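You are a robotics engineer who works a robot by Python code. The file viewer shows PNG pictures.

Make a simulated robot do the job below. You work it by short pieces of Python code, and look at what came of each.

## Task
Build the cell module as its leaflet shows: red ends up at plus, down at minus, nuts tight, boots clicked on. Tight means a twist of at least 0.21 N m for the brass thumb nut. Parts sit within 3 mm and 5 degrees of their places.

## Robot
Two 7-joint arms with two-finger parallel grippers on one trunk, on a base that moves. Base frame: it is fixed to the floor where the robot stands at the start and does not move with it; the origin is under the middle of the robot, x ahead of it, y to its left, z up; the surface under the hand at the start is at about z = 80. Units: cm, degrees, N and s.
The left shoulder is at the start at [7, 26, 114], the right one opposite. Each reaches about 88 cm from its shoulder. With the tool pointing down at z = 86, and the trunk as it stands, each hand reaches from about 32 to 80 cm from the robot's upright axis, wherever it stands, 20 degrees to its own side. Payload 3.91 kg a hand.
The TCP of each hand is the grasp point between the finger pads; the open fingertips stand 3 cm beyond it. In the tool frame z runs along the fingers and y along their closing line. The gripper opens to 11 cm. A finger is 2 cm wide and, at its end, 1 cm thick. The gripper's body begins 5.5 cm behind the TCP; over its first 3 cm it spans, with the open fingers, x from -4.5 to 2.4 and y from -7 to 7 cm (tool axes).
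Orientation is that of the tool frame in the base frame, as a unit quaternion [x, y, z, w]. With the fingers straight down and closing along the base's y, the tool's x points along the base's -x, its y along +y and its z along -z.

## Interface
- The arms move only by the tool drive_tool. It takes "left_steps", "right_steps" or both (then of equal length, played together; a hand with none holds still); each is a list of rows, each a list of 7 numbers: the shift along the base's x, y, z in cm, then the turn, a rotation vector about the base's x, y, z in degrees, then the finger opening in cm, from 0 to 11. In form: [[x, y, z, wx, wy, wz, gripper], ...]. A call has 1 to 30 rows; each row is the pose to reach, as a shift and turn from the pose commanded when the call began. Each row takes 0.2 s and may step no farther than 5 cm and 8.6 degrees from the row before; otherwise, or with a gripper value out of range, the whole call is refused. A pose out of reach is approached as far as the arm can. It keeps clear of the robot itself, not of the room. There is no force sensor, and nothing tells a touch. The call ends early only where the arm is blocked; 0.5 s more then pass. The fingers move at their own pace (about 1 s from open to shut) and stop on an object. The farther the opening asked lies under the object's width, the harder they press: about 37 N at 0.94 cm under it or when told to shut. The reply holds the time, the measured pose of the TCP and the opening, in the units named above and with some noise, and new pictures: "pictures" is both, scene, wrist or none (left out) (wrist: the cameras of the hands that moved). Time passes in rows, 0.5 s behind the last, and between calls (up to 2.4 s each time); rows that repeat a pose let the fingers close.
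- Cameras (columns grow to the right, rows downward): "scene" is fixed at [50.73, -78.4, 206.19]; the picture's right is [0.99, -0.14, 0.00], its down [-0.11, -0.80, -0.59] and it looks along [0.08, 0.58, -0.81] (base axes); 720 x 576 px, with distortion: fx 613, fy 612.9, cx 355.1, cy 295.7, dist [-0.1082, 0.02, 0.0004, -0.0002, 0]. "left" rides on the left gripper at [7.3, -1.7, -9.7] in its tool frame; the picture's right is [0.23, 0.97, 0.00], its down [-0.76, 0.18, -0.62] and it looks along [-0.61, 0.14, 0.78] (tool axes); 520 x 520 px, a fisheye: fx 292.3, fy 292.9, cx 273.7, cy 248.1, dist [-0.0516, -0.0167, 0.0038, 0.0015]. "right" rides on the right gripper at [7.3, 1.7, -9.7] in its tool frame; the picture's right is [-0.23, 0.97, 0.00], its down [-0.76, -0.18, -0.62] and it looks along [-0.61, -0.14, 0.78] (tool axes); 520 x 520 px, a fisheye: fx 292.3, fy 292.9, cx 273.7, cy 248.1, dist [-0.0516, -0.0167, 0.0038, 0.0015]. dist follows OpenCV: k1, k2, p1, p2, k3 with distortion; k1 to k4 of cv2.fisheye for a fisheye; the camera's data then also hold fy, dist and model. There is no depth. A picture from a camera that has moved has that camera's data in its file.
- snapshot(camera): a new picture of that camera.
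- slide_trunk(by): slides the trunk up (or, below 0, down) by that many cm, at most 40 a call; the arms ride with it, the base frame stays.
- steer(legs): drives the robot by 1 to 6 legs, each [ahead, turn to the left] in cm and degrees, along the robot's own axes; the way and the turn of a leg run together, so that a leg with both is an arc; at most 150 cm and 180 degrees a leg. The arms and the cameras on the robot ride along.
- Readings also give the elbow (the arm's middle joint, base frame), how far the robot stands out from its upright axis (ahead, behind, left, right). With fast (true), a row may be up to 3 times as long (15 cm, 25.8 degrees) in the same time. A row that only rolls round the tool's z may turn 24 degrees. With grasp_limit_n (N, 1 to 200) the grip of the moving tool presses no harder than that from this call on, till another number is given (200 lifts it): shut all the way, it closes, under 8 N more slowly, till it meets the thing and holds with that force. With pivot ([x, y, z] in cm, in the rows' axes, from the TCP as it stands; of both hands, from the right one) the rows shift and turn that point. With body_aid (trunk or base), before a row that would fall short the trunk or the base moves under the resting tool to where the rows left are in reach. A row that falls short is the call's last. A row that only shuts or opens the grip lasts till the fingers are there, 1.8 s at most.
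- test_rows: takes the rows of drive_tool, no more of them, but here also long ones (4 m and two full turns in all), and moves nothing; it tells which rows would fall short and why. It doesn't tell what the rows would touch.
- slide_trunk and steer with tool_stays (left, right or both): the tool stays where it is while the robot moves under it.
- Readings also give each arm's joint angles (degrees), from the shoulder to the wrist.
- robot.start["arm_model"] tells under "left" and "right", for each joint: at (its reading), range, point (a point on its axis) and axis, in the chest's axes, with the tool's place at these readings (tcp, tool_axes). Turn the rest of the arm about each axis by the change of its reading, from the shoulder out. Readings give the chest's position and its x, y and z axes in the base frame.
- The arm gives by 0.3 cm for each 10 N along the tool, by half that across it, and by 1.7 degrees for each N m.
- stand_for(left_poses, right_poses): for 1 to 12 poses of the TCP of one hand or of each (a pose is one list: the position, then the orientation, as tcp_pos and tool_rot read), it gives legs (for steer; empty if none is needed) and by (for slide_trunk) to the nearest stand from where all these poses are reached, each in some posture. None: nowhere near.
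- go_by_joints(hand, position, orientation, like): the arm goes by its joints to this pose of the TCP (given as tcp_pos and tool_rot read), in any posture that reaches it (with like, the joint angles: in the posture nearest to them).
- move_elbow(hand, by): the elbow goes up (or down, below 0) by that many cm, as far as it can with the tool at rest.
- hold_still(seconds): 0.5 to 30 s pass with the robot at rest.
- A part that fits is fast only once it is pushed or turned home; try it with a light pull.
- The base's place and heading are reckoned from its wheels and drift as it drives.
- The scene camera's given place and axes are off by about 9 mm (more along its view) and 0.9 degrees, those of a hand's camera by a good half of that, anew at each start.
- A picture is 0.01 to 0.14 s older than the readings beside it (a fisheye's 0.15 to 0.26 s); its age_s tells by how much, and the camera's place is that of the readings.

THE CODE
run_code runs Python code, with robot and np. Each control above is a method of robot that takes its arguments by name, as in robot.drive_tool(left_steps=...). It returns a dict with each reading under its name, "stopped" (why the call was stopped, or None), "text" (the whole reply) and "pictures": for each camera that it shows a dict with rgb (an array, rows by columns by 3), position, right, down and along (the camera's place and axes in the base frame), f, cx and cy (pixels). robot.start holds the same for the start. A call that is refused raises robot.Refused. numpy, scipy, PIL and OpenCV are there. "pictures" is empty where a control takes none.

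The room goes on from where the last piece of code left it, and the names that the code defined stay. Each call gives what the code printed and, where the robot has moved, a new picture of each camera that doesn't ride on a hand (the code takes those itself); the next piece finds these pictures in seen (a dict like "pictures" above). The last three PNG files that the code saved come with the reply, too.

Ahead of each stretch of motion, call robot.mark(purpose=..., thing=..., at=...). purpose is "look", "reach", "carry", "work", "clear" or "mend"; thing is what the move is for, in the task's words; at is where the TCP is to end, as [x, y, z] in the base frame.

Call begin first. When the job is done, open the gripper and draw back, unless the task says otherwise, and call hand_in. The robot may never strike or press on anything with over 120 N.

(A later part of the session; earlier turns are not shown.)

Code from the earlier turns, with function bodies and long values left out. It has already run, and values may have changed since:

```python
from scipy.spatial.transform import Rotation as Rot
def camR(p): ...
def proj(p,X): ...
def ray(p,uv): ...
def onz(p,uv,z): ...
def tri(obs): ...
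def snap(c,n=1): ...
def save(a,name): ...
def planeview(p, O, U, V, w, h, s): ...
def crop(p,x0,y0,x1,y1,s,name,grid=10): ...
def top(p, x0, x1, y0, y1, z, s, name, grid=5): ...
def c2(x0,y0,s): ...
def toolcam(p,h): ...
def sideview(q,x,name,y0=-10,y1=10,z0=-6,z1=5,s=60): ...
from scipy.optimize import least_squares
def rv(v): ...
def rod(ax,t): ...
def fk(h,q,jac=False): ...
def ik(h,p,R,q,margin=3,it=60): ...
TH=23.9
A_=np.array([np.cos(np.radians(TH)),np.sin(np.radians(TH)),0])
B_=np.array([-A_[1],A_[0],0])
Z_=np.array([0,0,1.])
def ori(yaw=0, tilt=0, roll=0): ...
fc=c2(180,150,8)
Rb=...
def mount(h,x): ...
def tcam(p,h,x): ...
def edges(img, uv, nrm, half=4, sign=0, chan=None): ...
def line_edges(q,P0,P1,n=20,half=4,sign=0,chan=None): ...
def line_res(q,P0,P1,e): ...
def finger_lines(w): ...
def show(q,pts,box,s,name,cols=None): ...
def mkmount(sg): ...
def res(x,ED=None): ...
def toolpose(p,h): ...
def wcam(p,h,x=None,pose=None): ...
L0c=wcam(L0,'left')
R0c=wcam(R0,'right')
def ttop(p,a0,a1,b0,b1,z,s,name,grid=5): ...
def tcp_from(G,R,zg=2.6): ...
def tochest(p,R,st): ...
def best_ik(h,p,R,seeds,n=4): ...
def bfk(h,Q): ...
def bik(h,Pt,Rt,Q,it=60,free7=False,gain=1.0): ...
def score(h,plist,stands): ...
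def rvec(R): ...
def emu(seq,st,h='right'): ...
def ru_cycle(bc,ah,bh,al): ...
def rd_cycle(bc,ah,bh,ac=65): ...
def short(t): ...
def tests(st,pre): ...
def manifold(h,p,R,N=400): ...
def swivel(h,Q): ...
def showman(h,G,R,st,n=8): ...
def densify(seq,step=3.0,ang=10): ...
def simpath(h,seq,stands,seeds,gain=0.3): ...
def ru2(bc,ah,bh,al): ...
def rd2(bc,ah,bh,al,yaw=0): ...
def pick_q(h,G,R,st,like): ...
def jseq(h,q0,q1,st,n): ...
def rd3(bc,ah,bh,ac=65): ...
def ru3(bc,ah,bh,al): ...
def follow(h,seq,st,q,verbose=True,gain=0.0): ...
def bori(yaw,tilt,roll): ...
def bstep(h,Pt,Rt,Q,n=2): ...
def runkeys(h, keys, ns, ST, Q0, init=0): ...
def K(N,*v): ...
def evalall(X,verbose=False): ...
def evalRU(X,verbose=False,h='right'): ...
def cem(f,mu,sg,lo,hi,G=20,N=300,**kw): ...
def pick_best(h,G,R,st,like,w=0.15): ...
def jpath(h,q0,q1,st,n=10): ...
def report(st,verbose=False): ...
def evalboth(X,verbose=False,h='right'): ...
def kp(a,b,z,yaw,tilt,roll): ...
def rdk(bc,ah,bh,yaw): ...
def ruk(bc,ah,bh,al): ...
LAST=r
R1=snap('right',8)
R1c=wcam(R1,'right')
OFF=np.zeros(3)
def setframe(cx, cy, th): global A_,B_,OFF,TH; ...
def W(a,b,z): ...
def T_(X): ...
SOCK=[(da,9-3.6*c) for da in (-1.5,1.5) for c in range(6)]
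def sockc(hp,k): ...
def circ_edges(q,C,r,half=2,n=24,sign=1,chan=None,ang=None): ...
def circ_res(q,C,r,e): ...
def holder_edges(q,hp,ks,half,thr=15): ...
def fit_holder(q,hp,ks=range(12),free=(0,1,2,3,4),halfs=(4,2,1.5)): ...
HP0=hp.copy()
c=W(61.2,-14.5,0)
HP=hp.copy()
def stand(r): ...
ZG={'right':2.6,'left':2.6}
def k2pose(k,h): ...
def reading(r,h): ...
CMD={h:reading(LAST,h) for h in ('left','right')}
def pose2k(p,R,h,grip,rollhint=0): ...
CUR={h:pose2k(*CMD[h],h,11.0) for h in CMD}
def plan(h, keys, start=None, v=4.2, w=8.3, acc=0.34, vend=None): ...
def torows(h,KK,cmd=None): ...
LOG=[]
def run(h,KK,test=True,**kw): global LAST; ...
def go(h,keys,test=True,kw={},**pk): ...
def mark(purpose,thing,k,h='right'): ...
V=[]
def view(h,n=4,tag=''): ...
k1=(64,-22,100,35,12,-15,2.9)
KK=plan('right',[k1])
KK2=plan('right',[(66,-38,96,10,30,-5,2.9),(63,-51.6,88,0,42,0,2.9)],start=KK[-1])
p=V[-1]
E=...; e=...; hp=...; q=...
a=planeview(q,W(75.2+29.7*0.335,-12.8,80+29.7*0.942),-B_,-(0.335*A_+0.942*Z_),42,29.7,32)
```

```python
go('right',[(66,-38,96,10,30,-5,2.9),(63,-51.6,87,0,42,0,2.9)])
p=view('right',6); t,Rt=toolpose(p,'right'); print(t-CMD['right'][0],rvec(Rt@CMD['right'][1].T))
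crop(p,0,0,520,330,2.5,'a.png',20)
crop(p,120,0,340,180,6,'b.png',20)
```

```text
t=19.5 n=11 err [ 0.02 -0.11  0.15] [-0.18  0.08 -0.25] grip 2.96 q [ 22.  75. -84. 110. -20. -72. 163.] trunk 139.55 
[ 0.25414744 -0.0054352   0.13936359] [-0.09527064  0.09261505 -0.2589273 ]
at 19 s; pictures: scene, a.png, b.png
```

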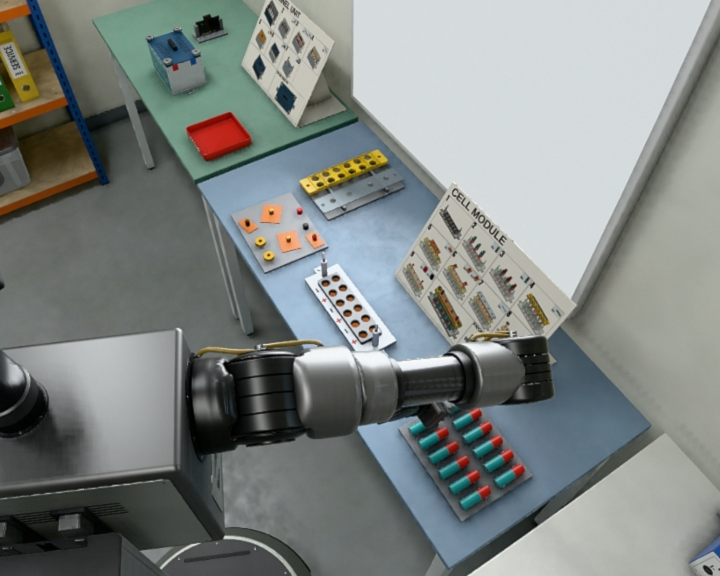

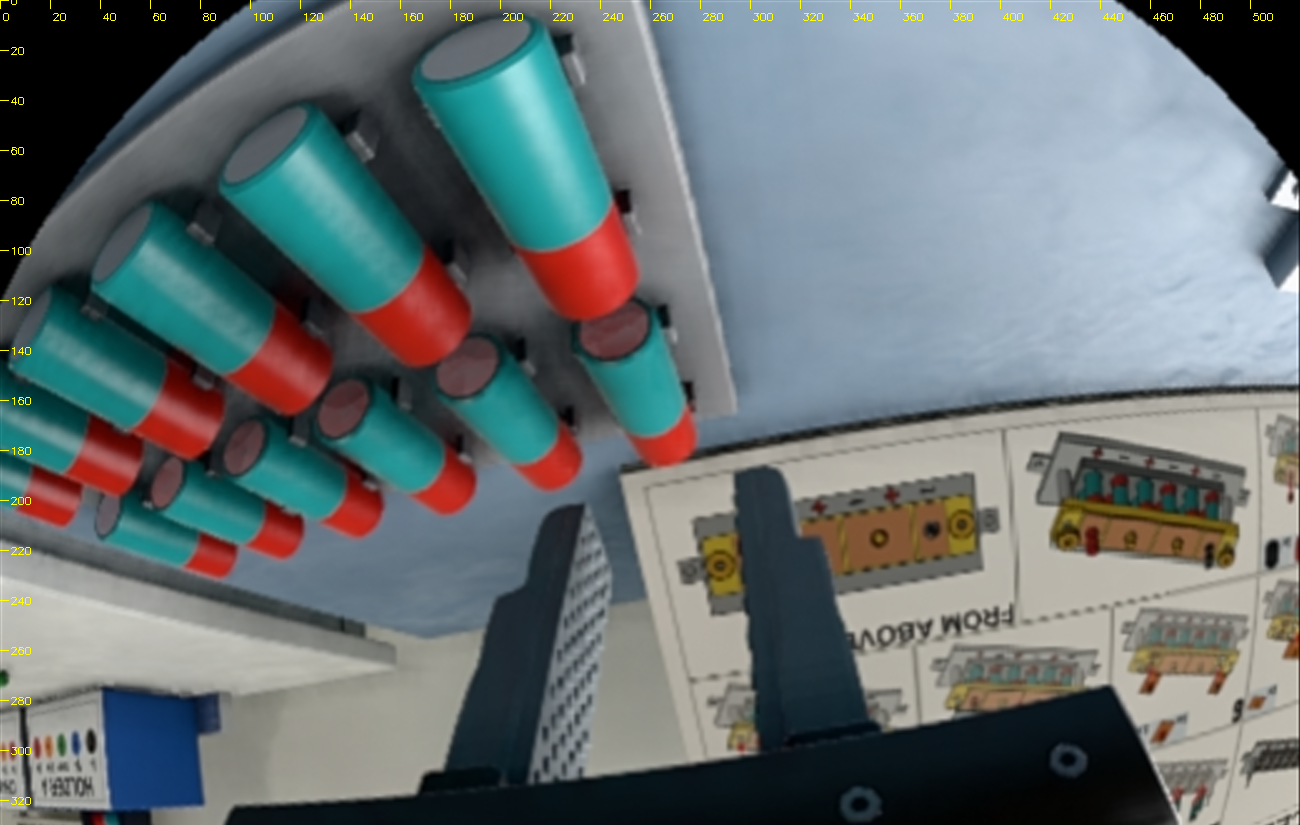

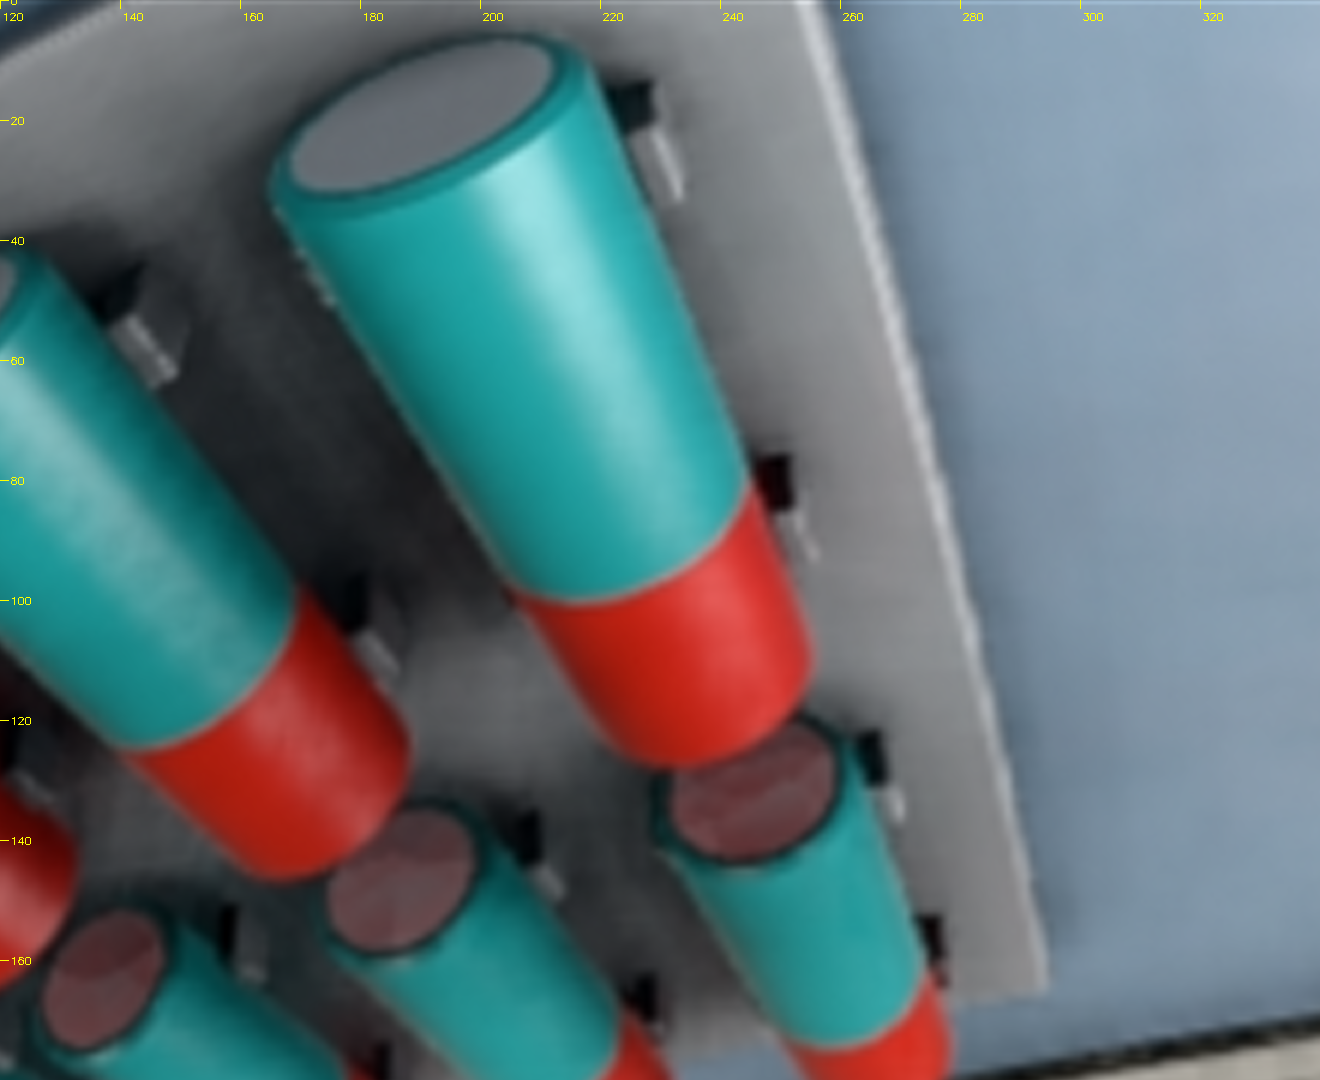

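```python
def unit(v): return np.asarray(v,float)/np.linalg.norm(v)
def cyl_sil(q,C,u,r):
    o=q['position']-C; op=o-u*(o@u); d=np.linalg.norm(op); e1=op/d; e2=np.cross(u,e1)
    c=r/d; s=np.sqrt(1-c*c); return [r*(c*e1+s*e2),r*(c*e1-s*e2)],e1,e2,np.arccos(c)
def curve_edges(q,X,X2,half,chan=None,sign=0):
    uv=proj(q,X); tt=proj(q,X2)-uv; tt/=np.linalg.norm(tt,axis=1)[:,None]
    return edges(q['rgb'],uv,np.stack([-tt[:,1],tt[:,0]],1),half,sign,chan)
def arc_pts(C,e1,e2,r,t): return C+r*(np.cos(t)[:,None]*e1+np.sin(t)[:,None]*e2)
def ring_res(q,C,u,r,e):
    d=ray(q,e); o=q['position']; X=o+d*(((C-o)@u)/(d@u))[:,None]; v=X-C; v/=np.linalg.norm(v,axis=1)[:,None]
    for i in range(3):
        Xc=C+r*v; tg=np.cross(u,v); uv=proj(q,Xc); tt=(proj(q,Xc+0.01*tg)-uv)/0.01; st=((e-uv)*tt).sum(1)/(tt*tt).sum(1)
        v=v+tg*np.clip(st/r,-.3,.3)[:,None]; v/=np.linalg.norm(v,axis=1)[:,None]
    tt/=np.linalg.norm(tt,axis=1)[:,None]; return (e-uv)[:,0]*tt[:,1]-(e-uv)[:,1]*tt[:,0]
def sil_res(q,C,u,r,e):
    d=ray(q,e); n=np.cross(d,u); n/=np.linalg.norm(n,axis=1)[:,None]; o=q['position']-C
    rng_=np.linalg.norm(o-u*(o@u))/np.linalg.norm(np.cross(d,u),axis=1)
    return (np.abs(n@o)-r)/rng_*q['f']
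def chroma(p):
    if 'chroma' not in p:
        a=p['rgb'].astype(np.float32); p['chroma']=np.abs(a[...,0]-(a[...,1]+a[...,2])/2); p['rg']=a[...,0]-a[...,1]
    return p
p=chroma(V[-1]); P2=p
def avgpose(p):
    t,Rt=toolpose(p,p['h']); t2,R2=p['read']; return (t+t2)/2,rv(rvec(R2@Rt.T)/2)@Rt
q=wcam(p,'right',pose=avgpose(p))
f6=c2(120,0,6)
# end faces seen here, boundary tops seen from the start picture
for uv in [(423,115),(755,790),(403,882),(104,980)]: print(T_(onz(q,f6(*uv),81.4)).round(2))
def old2new(p):
    # carry a picture from before the drive into the present frame
    Rz=rv([0,0,HP[2]-HP0[2]]); q=dict(p); q['position']=Rz@(p['position']-np.r_[HP0[:2],0])+np.r_[HP[:2],0]
    for k in ('right','down','along'): q[k]=Rz@p[k]
    return q
R0n=old2new(chroma(R0c))
for r in Rb: print(T_(onz(R0n,fc(*r),82.2)).round(2),end=' ')
print()
for n,uv in [('chock top near',(650,125)),('chock top far',(682,197)),('chock foot',(652,82)),('c2 top near',(790,510)),('c2 top far',(815,553)),('c2 foot',(790,455))]:
    print(n,[T_(onz(q,f6(*uv),z)).round(2) for z in (80.3,80.6,80.9,81.2)])
ttop(q,50,73,-66,-46,81.4,50,'a.png',1); ttop(R0n,50,73,-75,-46,81.4,40,'b.png',1)
```

```text
[ 54.56 -52.22  81.4 ]
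[ 63.89 -52.44  81.4 ]
[ 63.79 -56.36  81.4 ]
[ 63.67 -60.28  81.4 ]
[ 59.   -51.84  82.2 ] [ 58.93 -55.61  82.2 ] [ 58.81 -59.43  82.2 ] [ 58.71 -63.19  82.2 ] [ 58.6  -66.99  82.2 ] [ 58.6  -70.86  82.2 ] [ 68.14 -52.06  82.2 ] [ 67.93 -55.72  82.2 ] [ 67.9  -59.57  82.2 ] [ 67.74 -63.34  82.2 ] [ 67.6  -66.97  82.2 ] [ 67.67 -70.81  82.2 ] 
chock top near [array([ 55.98, -51.09,  80.3 ]), array([ 55.79, -51.05,  80.6 ]), array([ 55.6 , -51.01,  80.9 ]), array([ 55.41, -50.97,  81.2 ])]
chock top far [array([ 56.8 , -51.08,  80.3 ]), array([ 56.59, -51.04,  80.6 ]), array([ 56.37, -51.  ,  80.9 ]), array([ 56.16, -50.96,  81.2 ])]
chock foot [array([ 55.56, -50.96,  80.3 ]), array([ 55.38, -50.92,  80.6 ]), array([ 55.2 , -50.89,  80.9 ]), array([ 55.02, -50.85,  81.2 ])]
c2 top near [array([ 60.91, -51.23,  80.3 ]), array([ 60.58, -51.18,  80.6 ]), array([ 60.26, -51.14,  80.9 ]), array([ 59.93, -51.09,  81.2 ])]
c2 top far [array([ 61.62, -51.16,  80.3 ]), array([ 61.28, -51.11,  80.6 ]), array([ 60.94, -51.07,  80.9 ]), array([ 60.59, -51.03,  81.2 ])]
c2 foot [array([ 60.15, -51.05,  80.3 ]), array([ 59.85, -51.01,  80.6 ]), array([ 59.54, -50.97,  80.9 ]), array([ 59.24, -50.92,  81.2 ])]
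at 19 s; pictures: a.png, b.png
```

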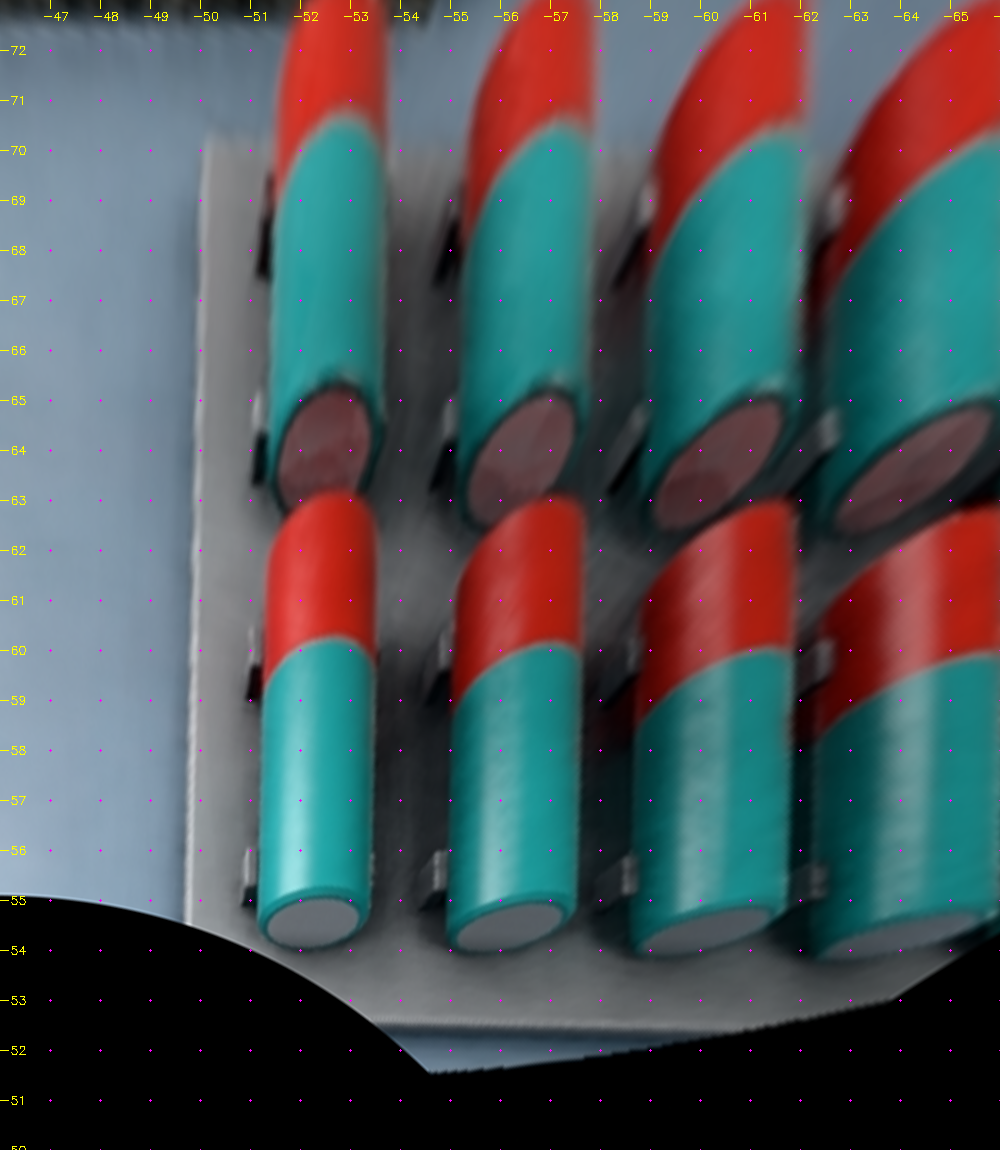

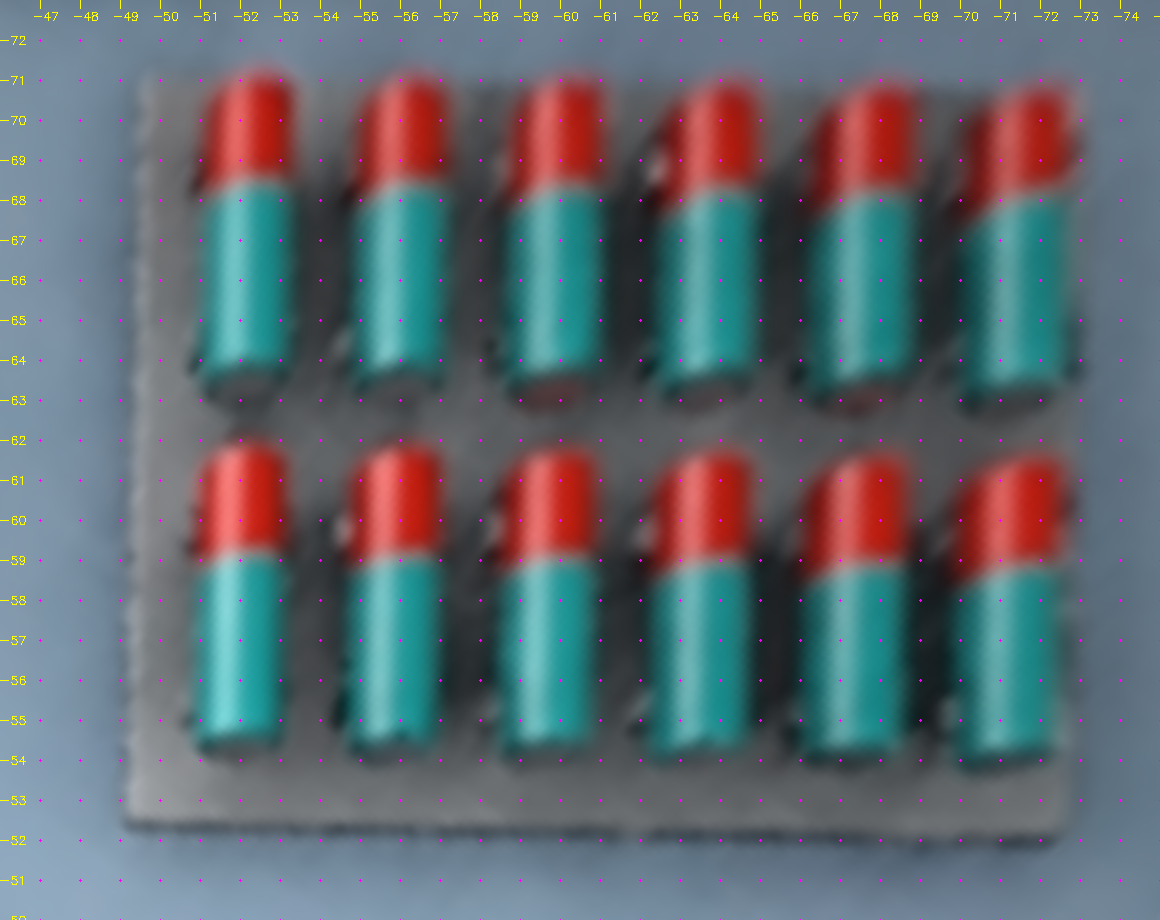

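```python
CL=7.0; CB=4.6
def cell_edges(q,E0,u,r=1.05,L=7.0,sb=4.6,half=3,smin=0.5,smax=6.5,face=True,far=True):
    # E0: centre of teal end, u: towards red end
    chroma(q); out={}
    sil,e1,e2,amax=cyl_sil(q,E0,u,r)
    s=np.r_[np.linspace(smin,sb-0.3,12),np.linspace(sb+0.3,smax,6)][:,None]
    ee=[]
    for o in sil:
        e,st=curve_edges(q,E0+o+s*u,E0+o+(s+0.01)*u,half); ee.append(e[st>6])
    out['sil']=np.concatenate(ee)
    t=np.linspace(-1,1,15)*amax*0.8
    e,st=curve_edges(q,arc_pts(E0+sb*u,e1,e2,r,t),arc_pts(E0+sb*u,e1,e2,r,t+0.01),half,chan=q['rg']); out['bnd']=e[st>15]
    return out
def cellpose(x): 
    c,s=np.cos(np.radians(x[3])),np.sin(np.radians(x[3])); return W(*x[:3]),c*A_+s*B_
q=wcam(P2,'right',pose=avgpose(P2)); chroma(q)
X0={}
for row,a in ((0,54.4),(1,63.5)):
    for c in range(6): X0[row,c]=np.array([a-0.07*c,-52.2-3.8*c-0.15*row,81.75,-0.8])
def face_edges(q,E0,u,rf,half):
    _,e1,e2,_=cyl_sil(q,E0,u,0.5); t=np.arange(24)*np.pi/12
    e,st=curve_edges(q,arc_pts(E0,e1,e2,rf,t),arc_pts(E0,e1,e2,rf,t+0.01),half,chan=q['rg']); return e[st>6]
ids=[(0,0),(0,1),(0,2),(1,0),(1,1),(1,2),(1,3)]
g=np.array([81.75,1.05,4.6,0.88]); X={k:X0[k].copy() for k in ids}
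for half in (6,3,2):
    ED={}
    for k in ids:
        E0,u=cellpose([X[k][0],X[k][1],g[0],X[k][3]]); ED[k]=cell_edges(q,E0,u,g[1],sb=g[2],half=half); ED[k]['face']=face_edges(q,E0,u,g[3],half)
    def f(x):
        r=[]
        for i,k in enumerate(ids):
            E0,u=cellpose([x[4+3*i],x[5+3*i],x[0],x[6+3*i]])
            r+=[sil_res(q,E0,u,x[1],ED[k]['sil']),ring_res(q,E0+x[2]*u,u,x[1],ED[k]['bnd']),ring_res(q,E0,u,x[3],ED[k]['face'])]
        r.append([(x[1]-1.05)*1000]); return np.concatenate(r)
    s=least_squares(f,np.r_[g,np.concatenate([X[k][[0,1,3]] for k in ids])],loss='cauchy',f_scale=0.5); g=s.x[:4]
    for i,k in enumerate(ids): X[k][[0,1,3]]=s.x[4+3*i:7+3*i]
    print(g.round(3),np.median(np.abs(s.fun)))
for k in ids: print(k,X[k].round(2))
pts=[np.concatenate(list(ED[k].values())) for k in ids]
mod=[]
for k in ids:
    E0,u=cellpose([X[k][0],X[k][1],g[0],X[k][3]]); _,e1,e2,am=cyl_sil(q,E0,u,1.05); mod.append(proj(q,arc_pts(E0+6.95*u,e1,e2,1.05,np.linspace(-am,am,30))))
show(q,pts+mod,(20,0,300,220),5,'a.png',[(255,0,255)]*len(pts)+[(255,255,0)]*len(mod))
```

```text
[81.687  1.05   4.35   0.863] 0.20516653858060308
[81.687  1.05   4.348  0.861] 0.20868338308763318
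[81.688  1.05   4.339  0.857] 0.226725215744635
(0, 0) [ 54.38 -52.16  81.75  -1.29]
(0, 1) [ 54.29 -55.95  81.75  -1.26]
(0, 2) [ 54.19 -59.73  81.75  -1.38]
(1, 0) [ 63.44 -52.37  81.75  -1.36]
(1, 1) [ 63.34 -56.18  81.75  -1.16]
(1, 2) [ 63.23 -59.98  81.75  -1.42]
(1, 3) [ 63.12 -63.75  81.75  -1.27]
at 19 s; pictures: a.png
```

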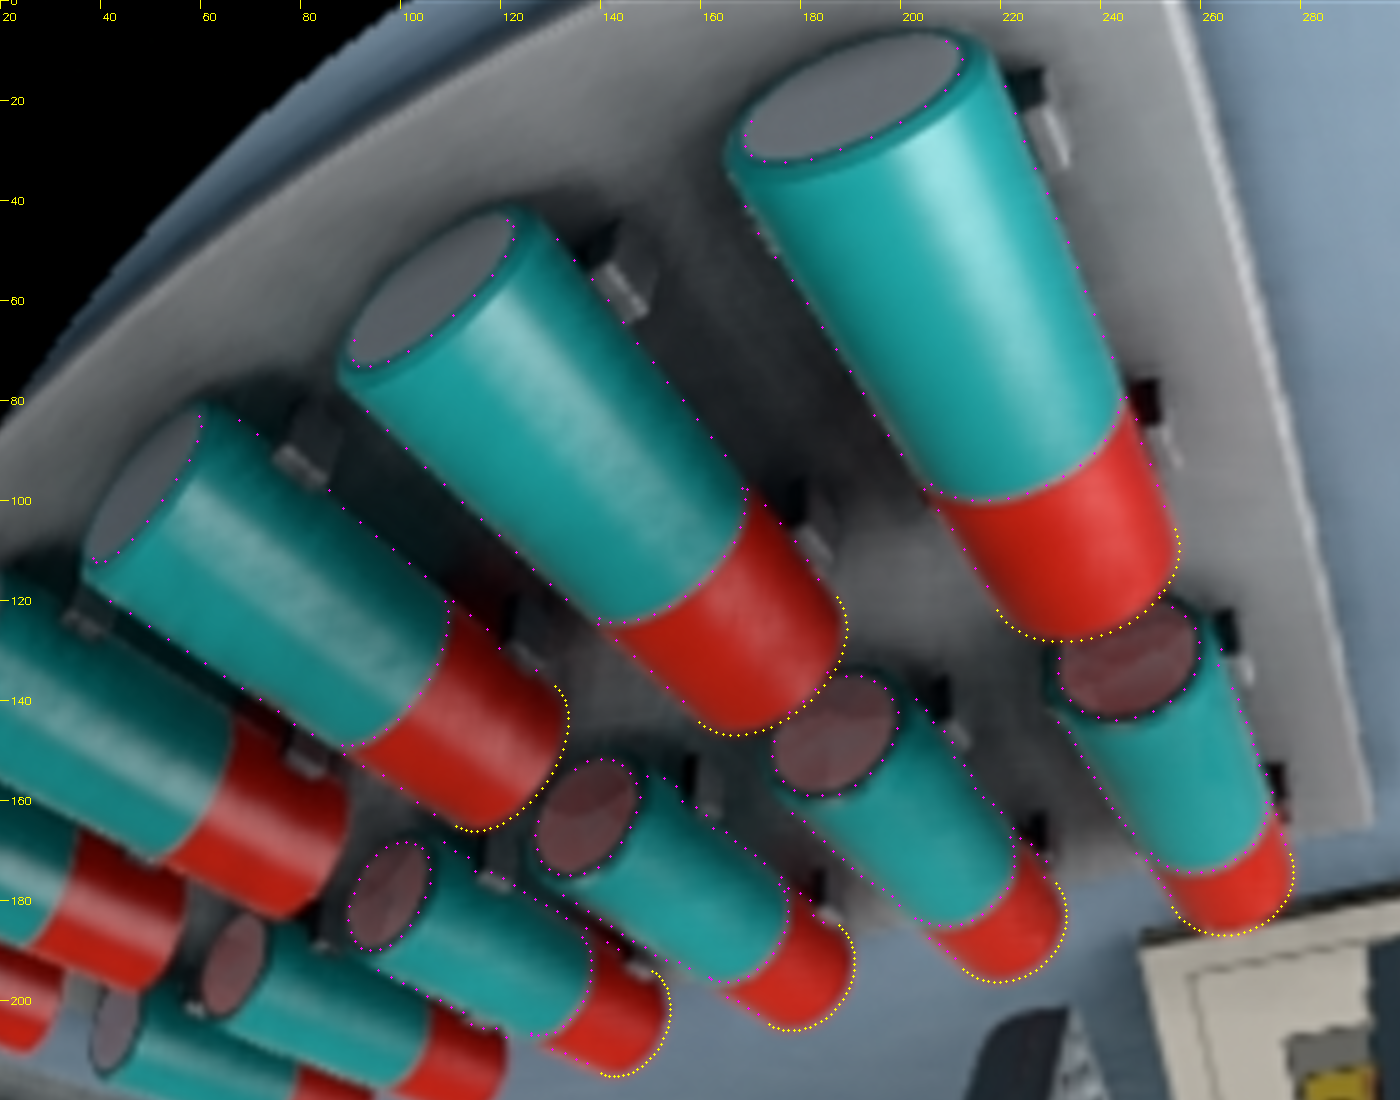

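```python
def setzg(h,z):
    p,R=CMD[h]; ZG[h]=z; CUR[h][:3]=T_(p+z*R[:,2])
setzg('right',2.85)
def cellfit(q,x,half=(4,2),face=True,sb=4.35,fix_z=False,smin=0.5):
    x=np.array(x,float)
    for hf in half:
        E0,u=cellpose(x); ED=cell_edges(q,E0,u,1.05,sb=sb,half=hf,smin=smin)
        if face: ED['face']=face_edges(q,E0,u,0.86,hf)
        def f(y):
            E0,u=cellpose(y); r=[sil_res(q,E0,u,1.05,ED['sil']),ring_res(q,E0+sb*u,u,1.05,ED['bnd'])]
            if face: r.append(ring_res(q,E0,u,0.86,ED['face']))
            return np.concatenate(r)
        s=least_squares(f,x,loss='cauchy',f_scale=0.5); x=s.x
    return x,ED
TY=-1.35
kg=np.array([63.32+1.0,-52.26-0.02,81.55,TY,42,0,2.9])
go('right',[kg+[-0.6,0,1.4,0,0,0,0]],v=2.5)
p=view('right',6)
for pose in (None,p['read'],p['cmd']):
    q=wcam(p,'right',pose=pose); x,ED=cellfit(q,[63.4,-52.3,81.6,-1.3],half=(6,3,2)); print(x.round(2))
t,Rt=toolpose(p,'right'); print(T_(t)-T_(CMD['right'][0]),rvec(Rt@CMD['right'][1].T))
show(q,list(ED.values()),(100,40,380,300),4,'a.png')
```

```text
t=20.5 n=4 err [-0.02  0.08  0.04] [-0.07  0.18 -0.13] grip 2.96 q [ 18.  71. -85. 102.  -8. -69. 156.] trunk 139.75 
[ 63.62 -52.41  81.39  -1.05]
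[ 63.71 -52.25  81.49  -1.15]
[ 63.68 -52.31  81.48  -1.04]
[-0.12709798 -0.08905182 -0.04736546] [-0.13272919  0.18701256 -0.0433237 ]
at 21 s; pictures: scene, a.png
```

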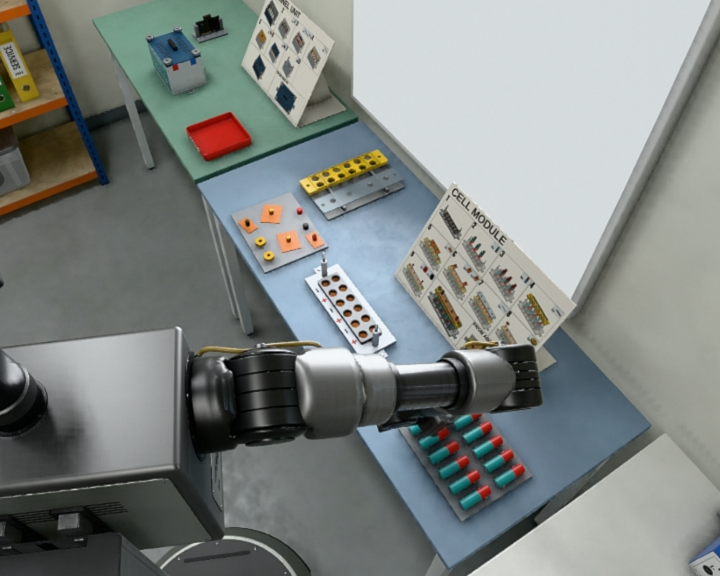

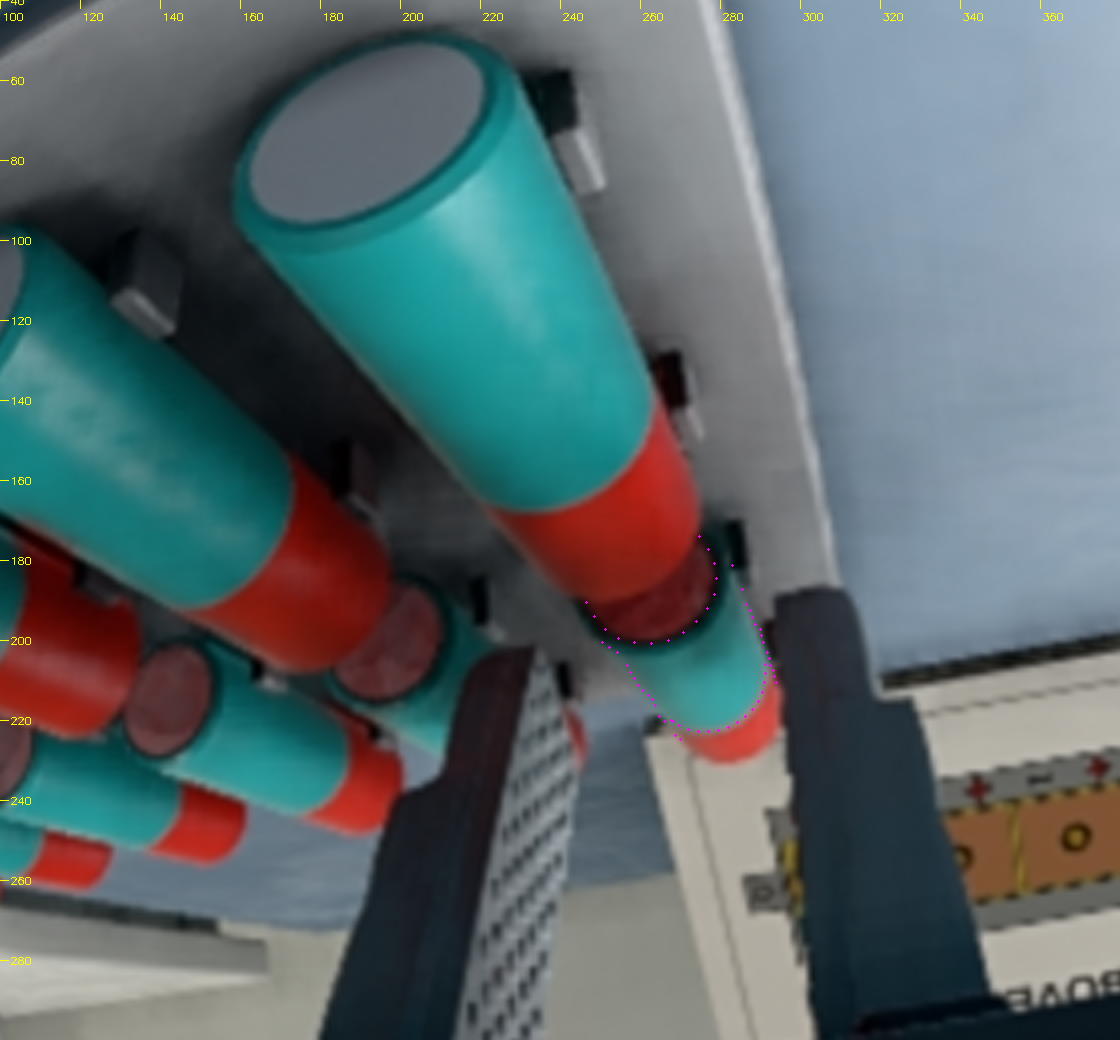

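```python
def traycell(tp,k):
    # tp: a,b,z of teal end of near col0, yaw, pitch, roll ; returns world teal-end centre and axis
    R=rv([0,0,TH+tp[3]])@rv([0,tp[4],0])@rv([tp[5],0,0])
    return W(*tp[:3])+R@np.array([tp[6]*k[0],-3.8*k[1],0]),R[:,0]
def tray_edges(q,tp,ids,half):
    ED={}
    for k in ids:
        E0,u=traycell(tp,k); d=cell_edges(q,E0,u,1.05,sb=4.35,half=half)
        if (q['position']-E0)@u<-1: d['face']=face_edges(q,E0,u,0.86,half)
        for n in d:
            e=d[n]; d[n]=e[(e[:,0]>3)&(e[:,0]<517)&(e[:,1]>3)&(np.hypot(e[:,0]-273.7,e[:,1]-248.1)<300)]
        ED[k]=d
    return ED
def tray_res(q,tp,ED,r=1.05,sb=4.35,rf=0.86):
    o=[]
    for k,d in ED.items():
        E0,u=traycell(tp,k)
        if len(d['sil']): o.append(sil_res(q,E0,u,r,d['sil']))
        if len(d['bnd']): o.append(ring_res(q,E0+sb*u,u,r,d['bnd']))
        if len(d.get('face',[])): o.append(ring_res(q,E0,u,rf,d['face']))
    return np.concatenate(o)
def trayfit(q,tp,ids,halfs=(5,2.5,1.5),free=(0,1,2,3,4,5)):
    tp=np.array(tp,float); free=list(free)
    for half in halfs:
        ED=tray_edges(q,tp,ids,half)
        def f(x):
            t=tp.copy(); t[free]=x; return np.r_[tray_res(q,t,ED),t[4:6]*2]
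        s=least_squares(f,tp[free],loss='cauchy',f_scale=0.4); tp[free]=s.x
    return tp,ED,np.median(np.abs(s.fun))
TP=np.array([54.26,-52.05,81.55,-1.35,0,0,9.06])
for p in (V[-2],V[-1]):
    q=wcam(chroma(p),'right',pose=p['cmd']); tp,ED,e=trayfit(q,TP,[(0,0),(0,1),(0,2),(1,0),(1,1),(1,2),(1,3)],free=range(7)); print(tp.round(2),e,T_(traycell(tp,(1,0))[0]).round(2))
show(q,[np.concatenate(list(d.values())) for d in ED.values()],(20,40,380,300),4,'a.png')
f4=c2(100,40,4)
for n,uv in [('top near',(575,125)),('top far',(604,188)),('foot',(569,71)),('c2 top near',(682,400)),('c2 foot',(680,351)),('c3 top',(747,566)),('c3 foot',(742,520))]:
    print(n,[T_(onz(q,f4(*uv),z)).round(2) for z in (80.5,81.1,81.2)])
```

```text
[ 54.27 -52.06  81.53  -1.14  -0.08   0.2    9.06] 0.22335075108368066 [ 63.32 -52.24  81.54]
[ 54.43 -52.17  81.5   -0.89  -0.31  -0.02   9.01] 0.21054294446281685 [ 63.44 -52.31  81.54]
top near [array([ 56.02, -51.06,  80.5 ]), array([ 55.44, -50.95,  81.1 ]), array([ 55.34, -50.93,  81.2 ])]
top far [array([ 56.91, -51.05,  80.5 ]), array([ 56.25, -50.94,  81.1 ]), array([ 56.14, -50.92,  81.2 ])]
foot [array([ 55.39, -50.93,  80.5 ]), array([ 54.86, -50.83,  81.1 ]), array([ 54.77, -50.81,  81.2 ])]
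c2 top near [array([ 60.85, -51.18,  80.5 ]), array([ 59.85, -51.06,  81.1 ]), array([ 59.68, -51.04,  81.2 ])]
c2 foot [array([ 59.82, -50.99,  80.5 ]), array([ 58.91, -50.88,  81.1 ]), array([ 58.76, -50.87,  81.2 ])]
c3 top [array([ 66.24, -51.25,  80.5 ]), array([ 64.77, -51.12,  81.1 ]), array([ 64.52, -51.1 ,  81.2 ])]
c3 foot [array([ 64.49, -51.05,  80.5 ]), array([ 63.17, -50.95,  81.1 ]), array([ 62.95, -50.93,  81.2 ])]
at 21 s; pictures: a.png
```

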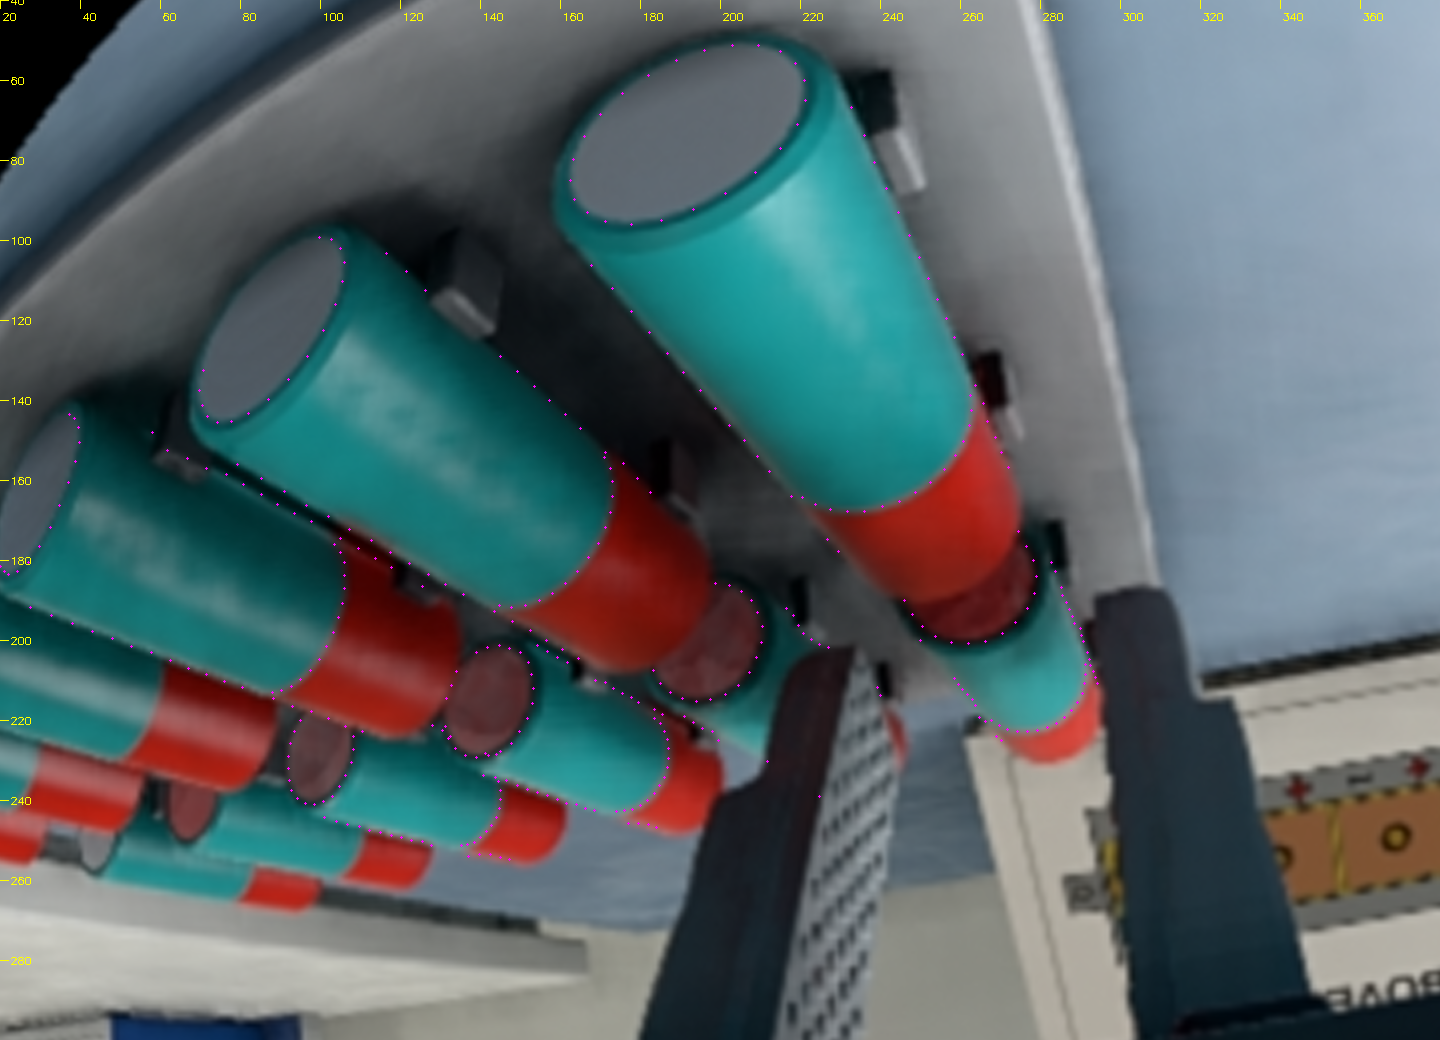

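```python
def withgrip(KK,g):
    k=KK[-1].copy(); k[6]=g; return np.r_[KK,k[None]]
kg=np.array([64.42,-52.33,81.55,-1.0,42,0,2.9])
KK=plan('right',[kg],v=1.0); run('right',withgrip(KK,0))
p=view('right',6,'grasp')
q=wcam(chroma(p),'right',pose=p['cmd']); tp,ED,e=trayfit(q,tp,[(0,0),(0,1),(0,2),(1,2),(1,3)]); print(tp.round(2),e,T_(traycell(tp,(1,0))[0]).round(2))
crop(p,120,100,380,320,5,'a.png',20)
```

```text
t=22.3 n=5 err [-0.31  0.06  0.5 ] [-0.05 -0.13 -0.06] grip 1.95 q [ 19.  70. -87.  99.  -5. -68. 154.] trunk 139.92 
[ 54.64 -52.2   81.35  -1.05  -0.04  -0.06   9.01] 0.19539173514178737 [ 63.65 -52.36  81.36]
at 22 s; pictures: scene, a.png
```

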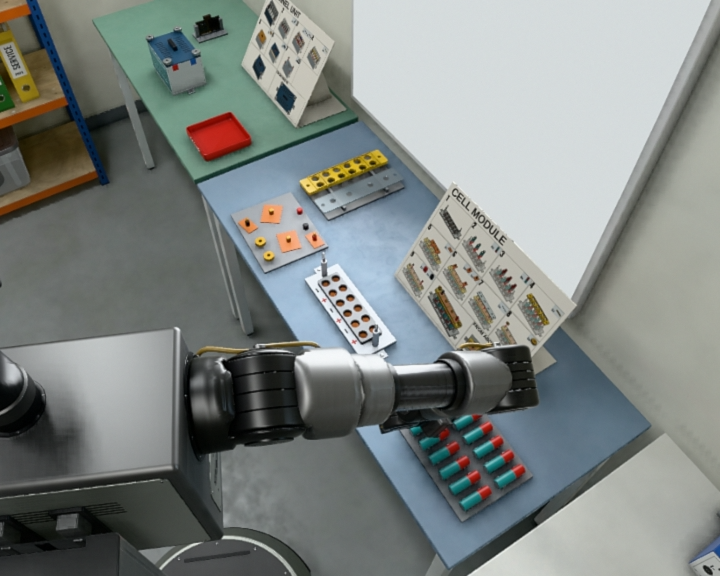

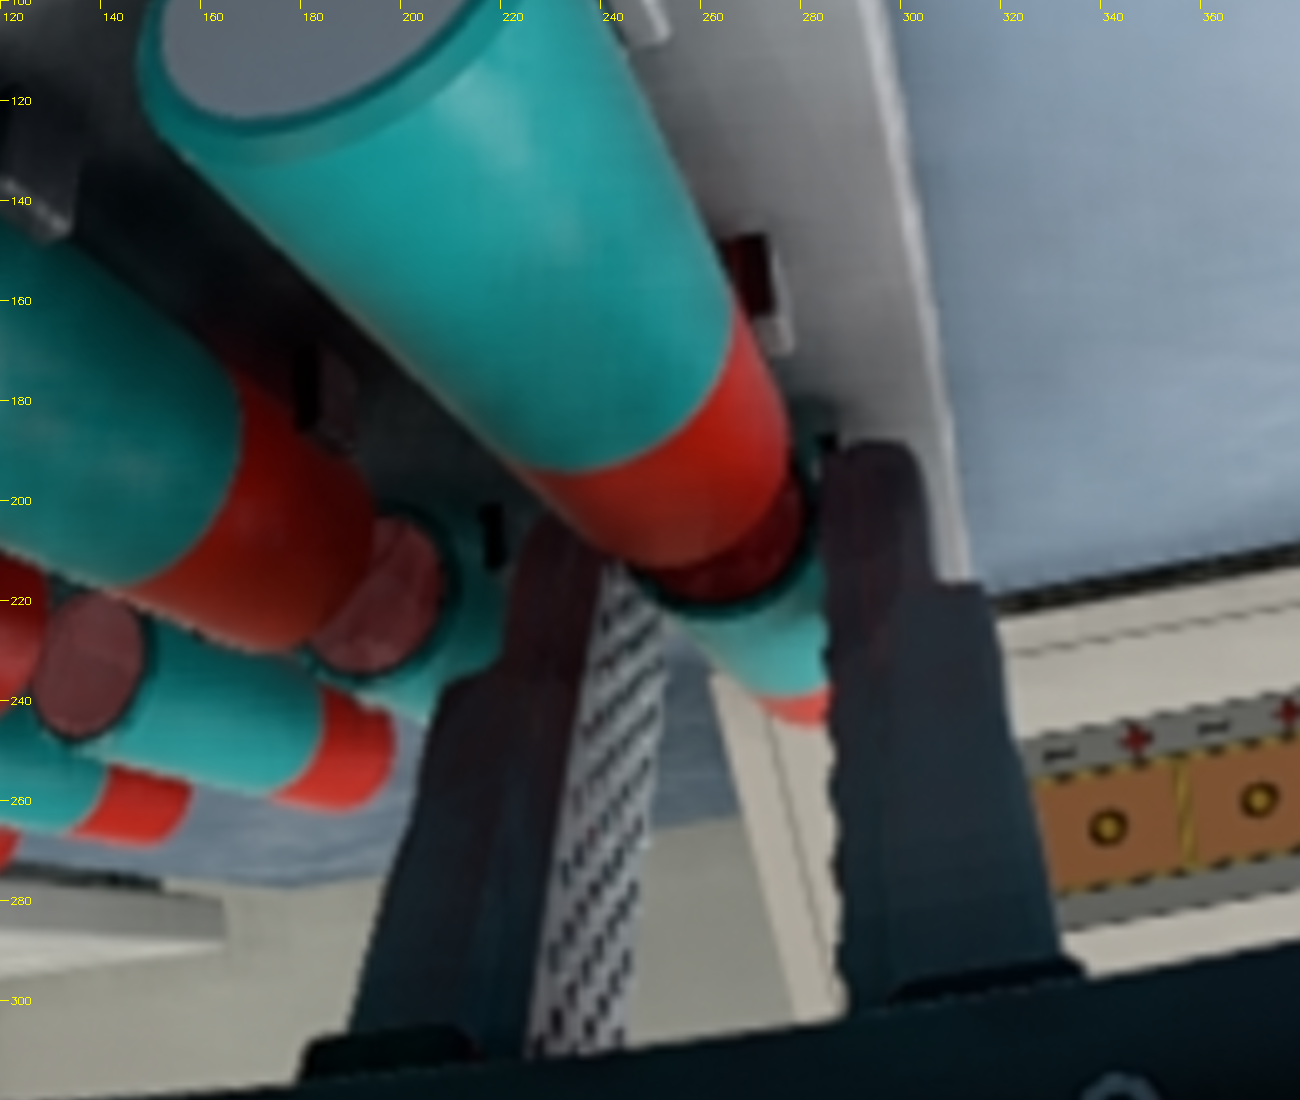

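```python
t,Rt=toolpose(p,'right'); print(T_(t)-T_(CMD['right'][0]),rvec(Rt@CMD['right'][1].T))
print(LAST['text'])
p2=view('right',6); t,Rt=toolpose(p2,'right'); print(T_(t)-T_(CMD['right'][0]),rvec(Rt@CMD['right'][1].T))
q=wcam(chroma(p2),'right',pose=p2['cmd']); tp2,ED,e=trayfit(q,tp,[(0,0),(0,1),(0,2),(1,2),(1,3)]); print(tp2.round(2),e)
print(plan('right',[kg],start=list(kg+[-0.7,0,1.4,0,0,0,0])+[0],v=1.0))
b=crop(p2,220,150,330,260,10,None,10); b=(255*(b/255.)**0.55).astype(np.uint8); save(b,'a.png')
S=snap('scene',8); crop(S,370,370,500,470,9,'b.png',10)
```

```text
[-0.22085622 -0.02719909  0.31360684] [ 0.13011283 -0.23617472 -0.02319276]
time_s: 22.3
left_tcp_pos: [-10.17, 4.82, 134.82]
left_tool_rot: [0.727, -0.686, 0.001, -0.001]
left_grip_width: 11.02
left_joint angles: [128.5, 26.4, -119.9, 83.5, -84.0, 34.9, 139.9]
left_elbow: [-20.75, -16.98, 160.54]
right_tcp_pos: [79.4, -19.68, 84.17]
right_tool_rot: [-0.201, 0.911, 0.077, 0.351]
right_grip_width: 1.95
right_joint angles: [18.9, 69.8, -87.2, 99.0, -4.7, -67.8, 153.6]
right_elbow: [81.32, -34.62, 124.99]
right joints allow a turn about the tool's z of: [180.0, -360.0]
trunk travel left (down, up): [-90.9, 3.1]
robot x, y, heading: [21.07, -50.2, 93.1]
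stands out: [62.1, 28.4, 48.8, 67.2]
chest position: [21.26, -50.24, 139.92]
chest axes: [[-0.0579, 0.9983, 0.0001], [-0.9983, -0.0579, -0.001], [-0.0009, -0.0002, 1.0]]
[-0.22085622 -0.02719909  0.31360684] [ 0.13011283 -0.23617472 -0.02319276]
[ 54.64 -52.2   81.35  -1.05  -0.05  -0.06   9.01] 0.19487401179360447
[[ 63.87689655 -52.33        82.6362069   -1.          42.           0.           2.9          0.        ]
 [ 64.17862069 -52.33        82.03275862  -1.          42.           0.           2.9          0.        ]
 [ 64.35965517 -52.33        81.67068966  -1.          42.           0.           2.9          0.        ]
 [ 64.42       -52.33        81.55        -1.          42.           0.           2.9          0.        ]]
at 22 s; pictures: a.png, b.png
```

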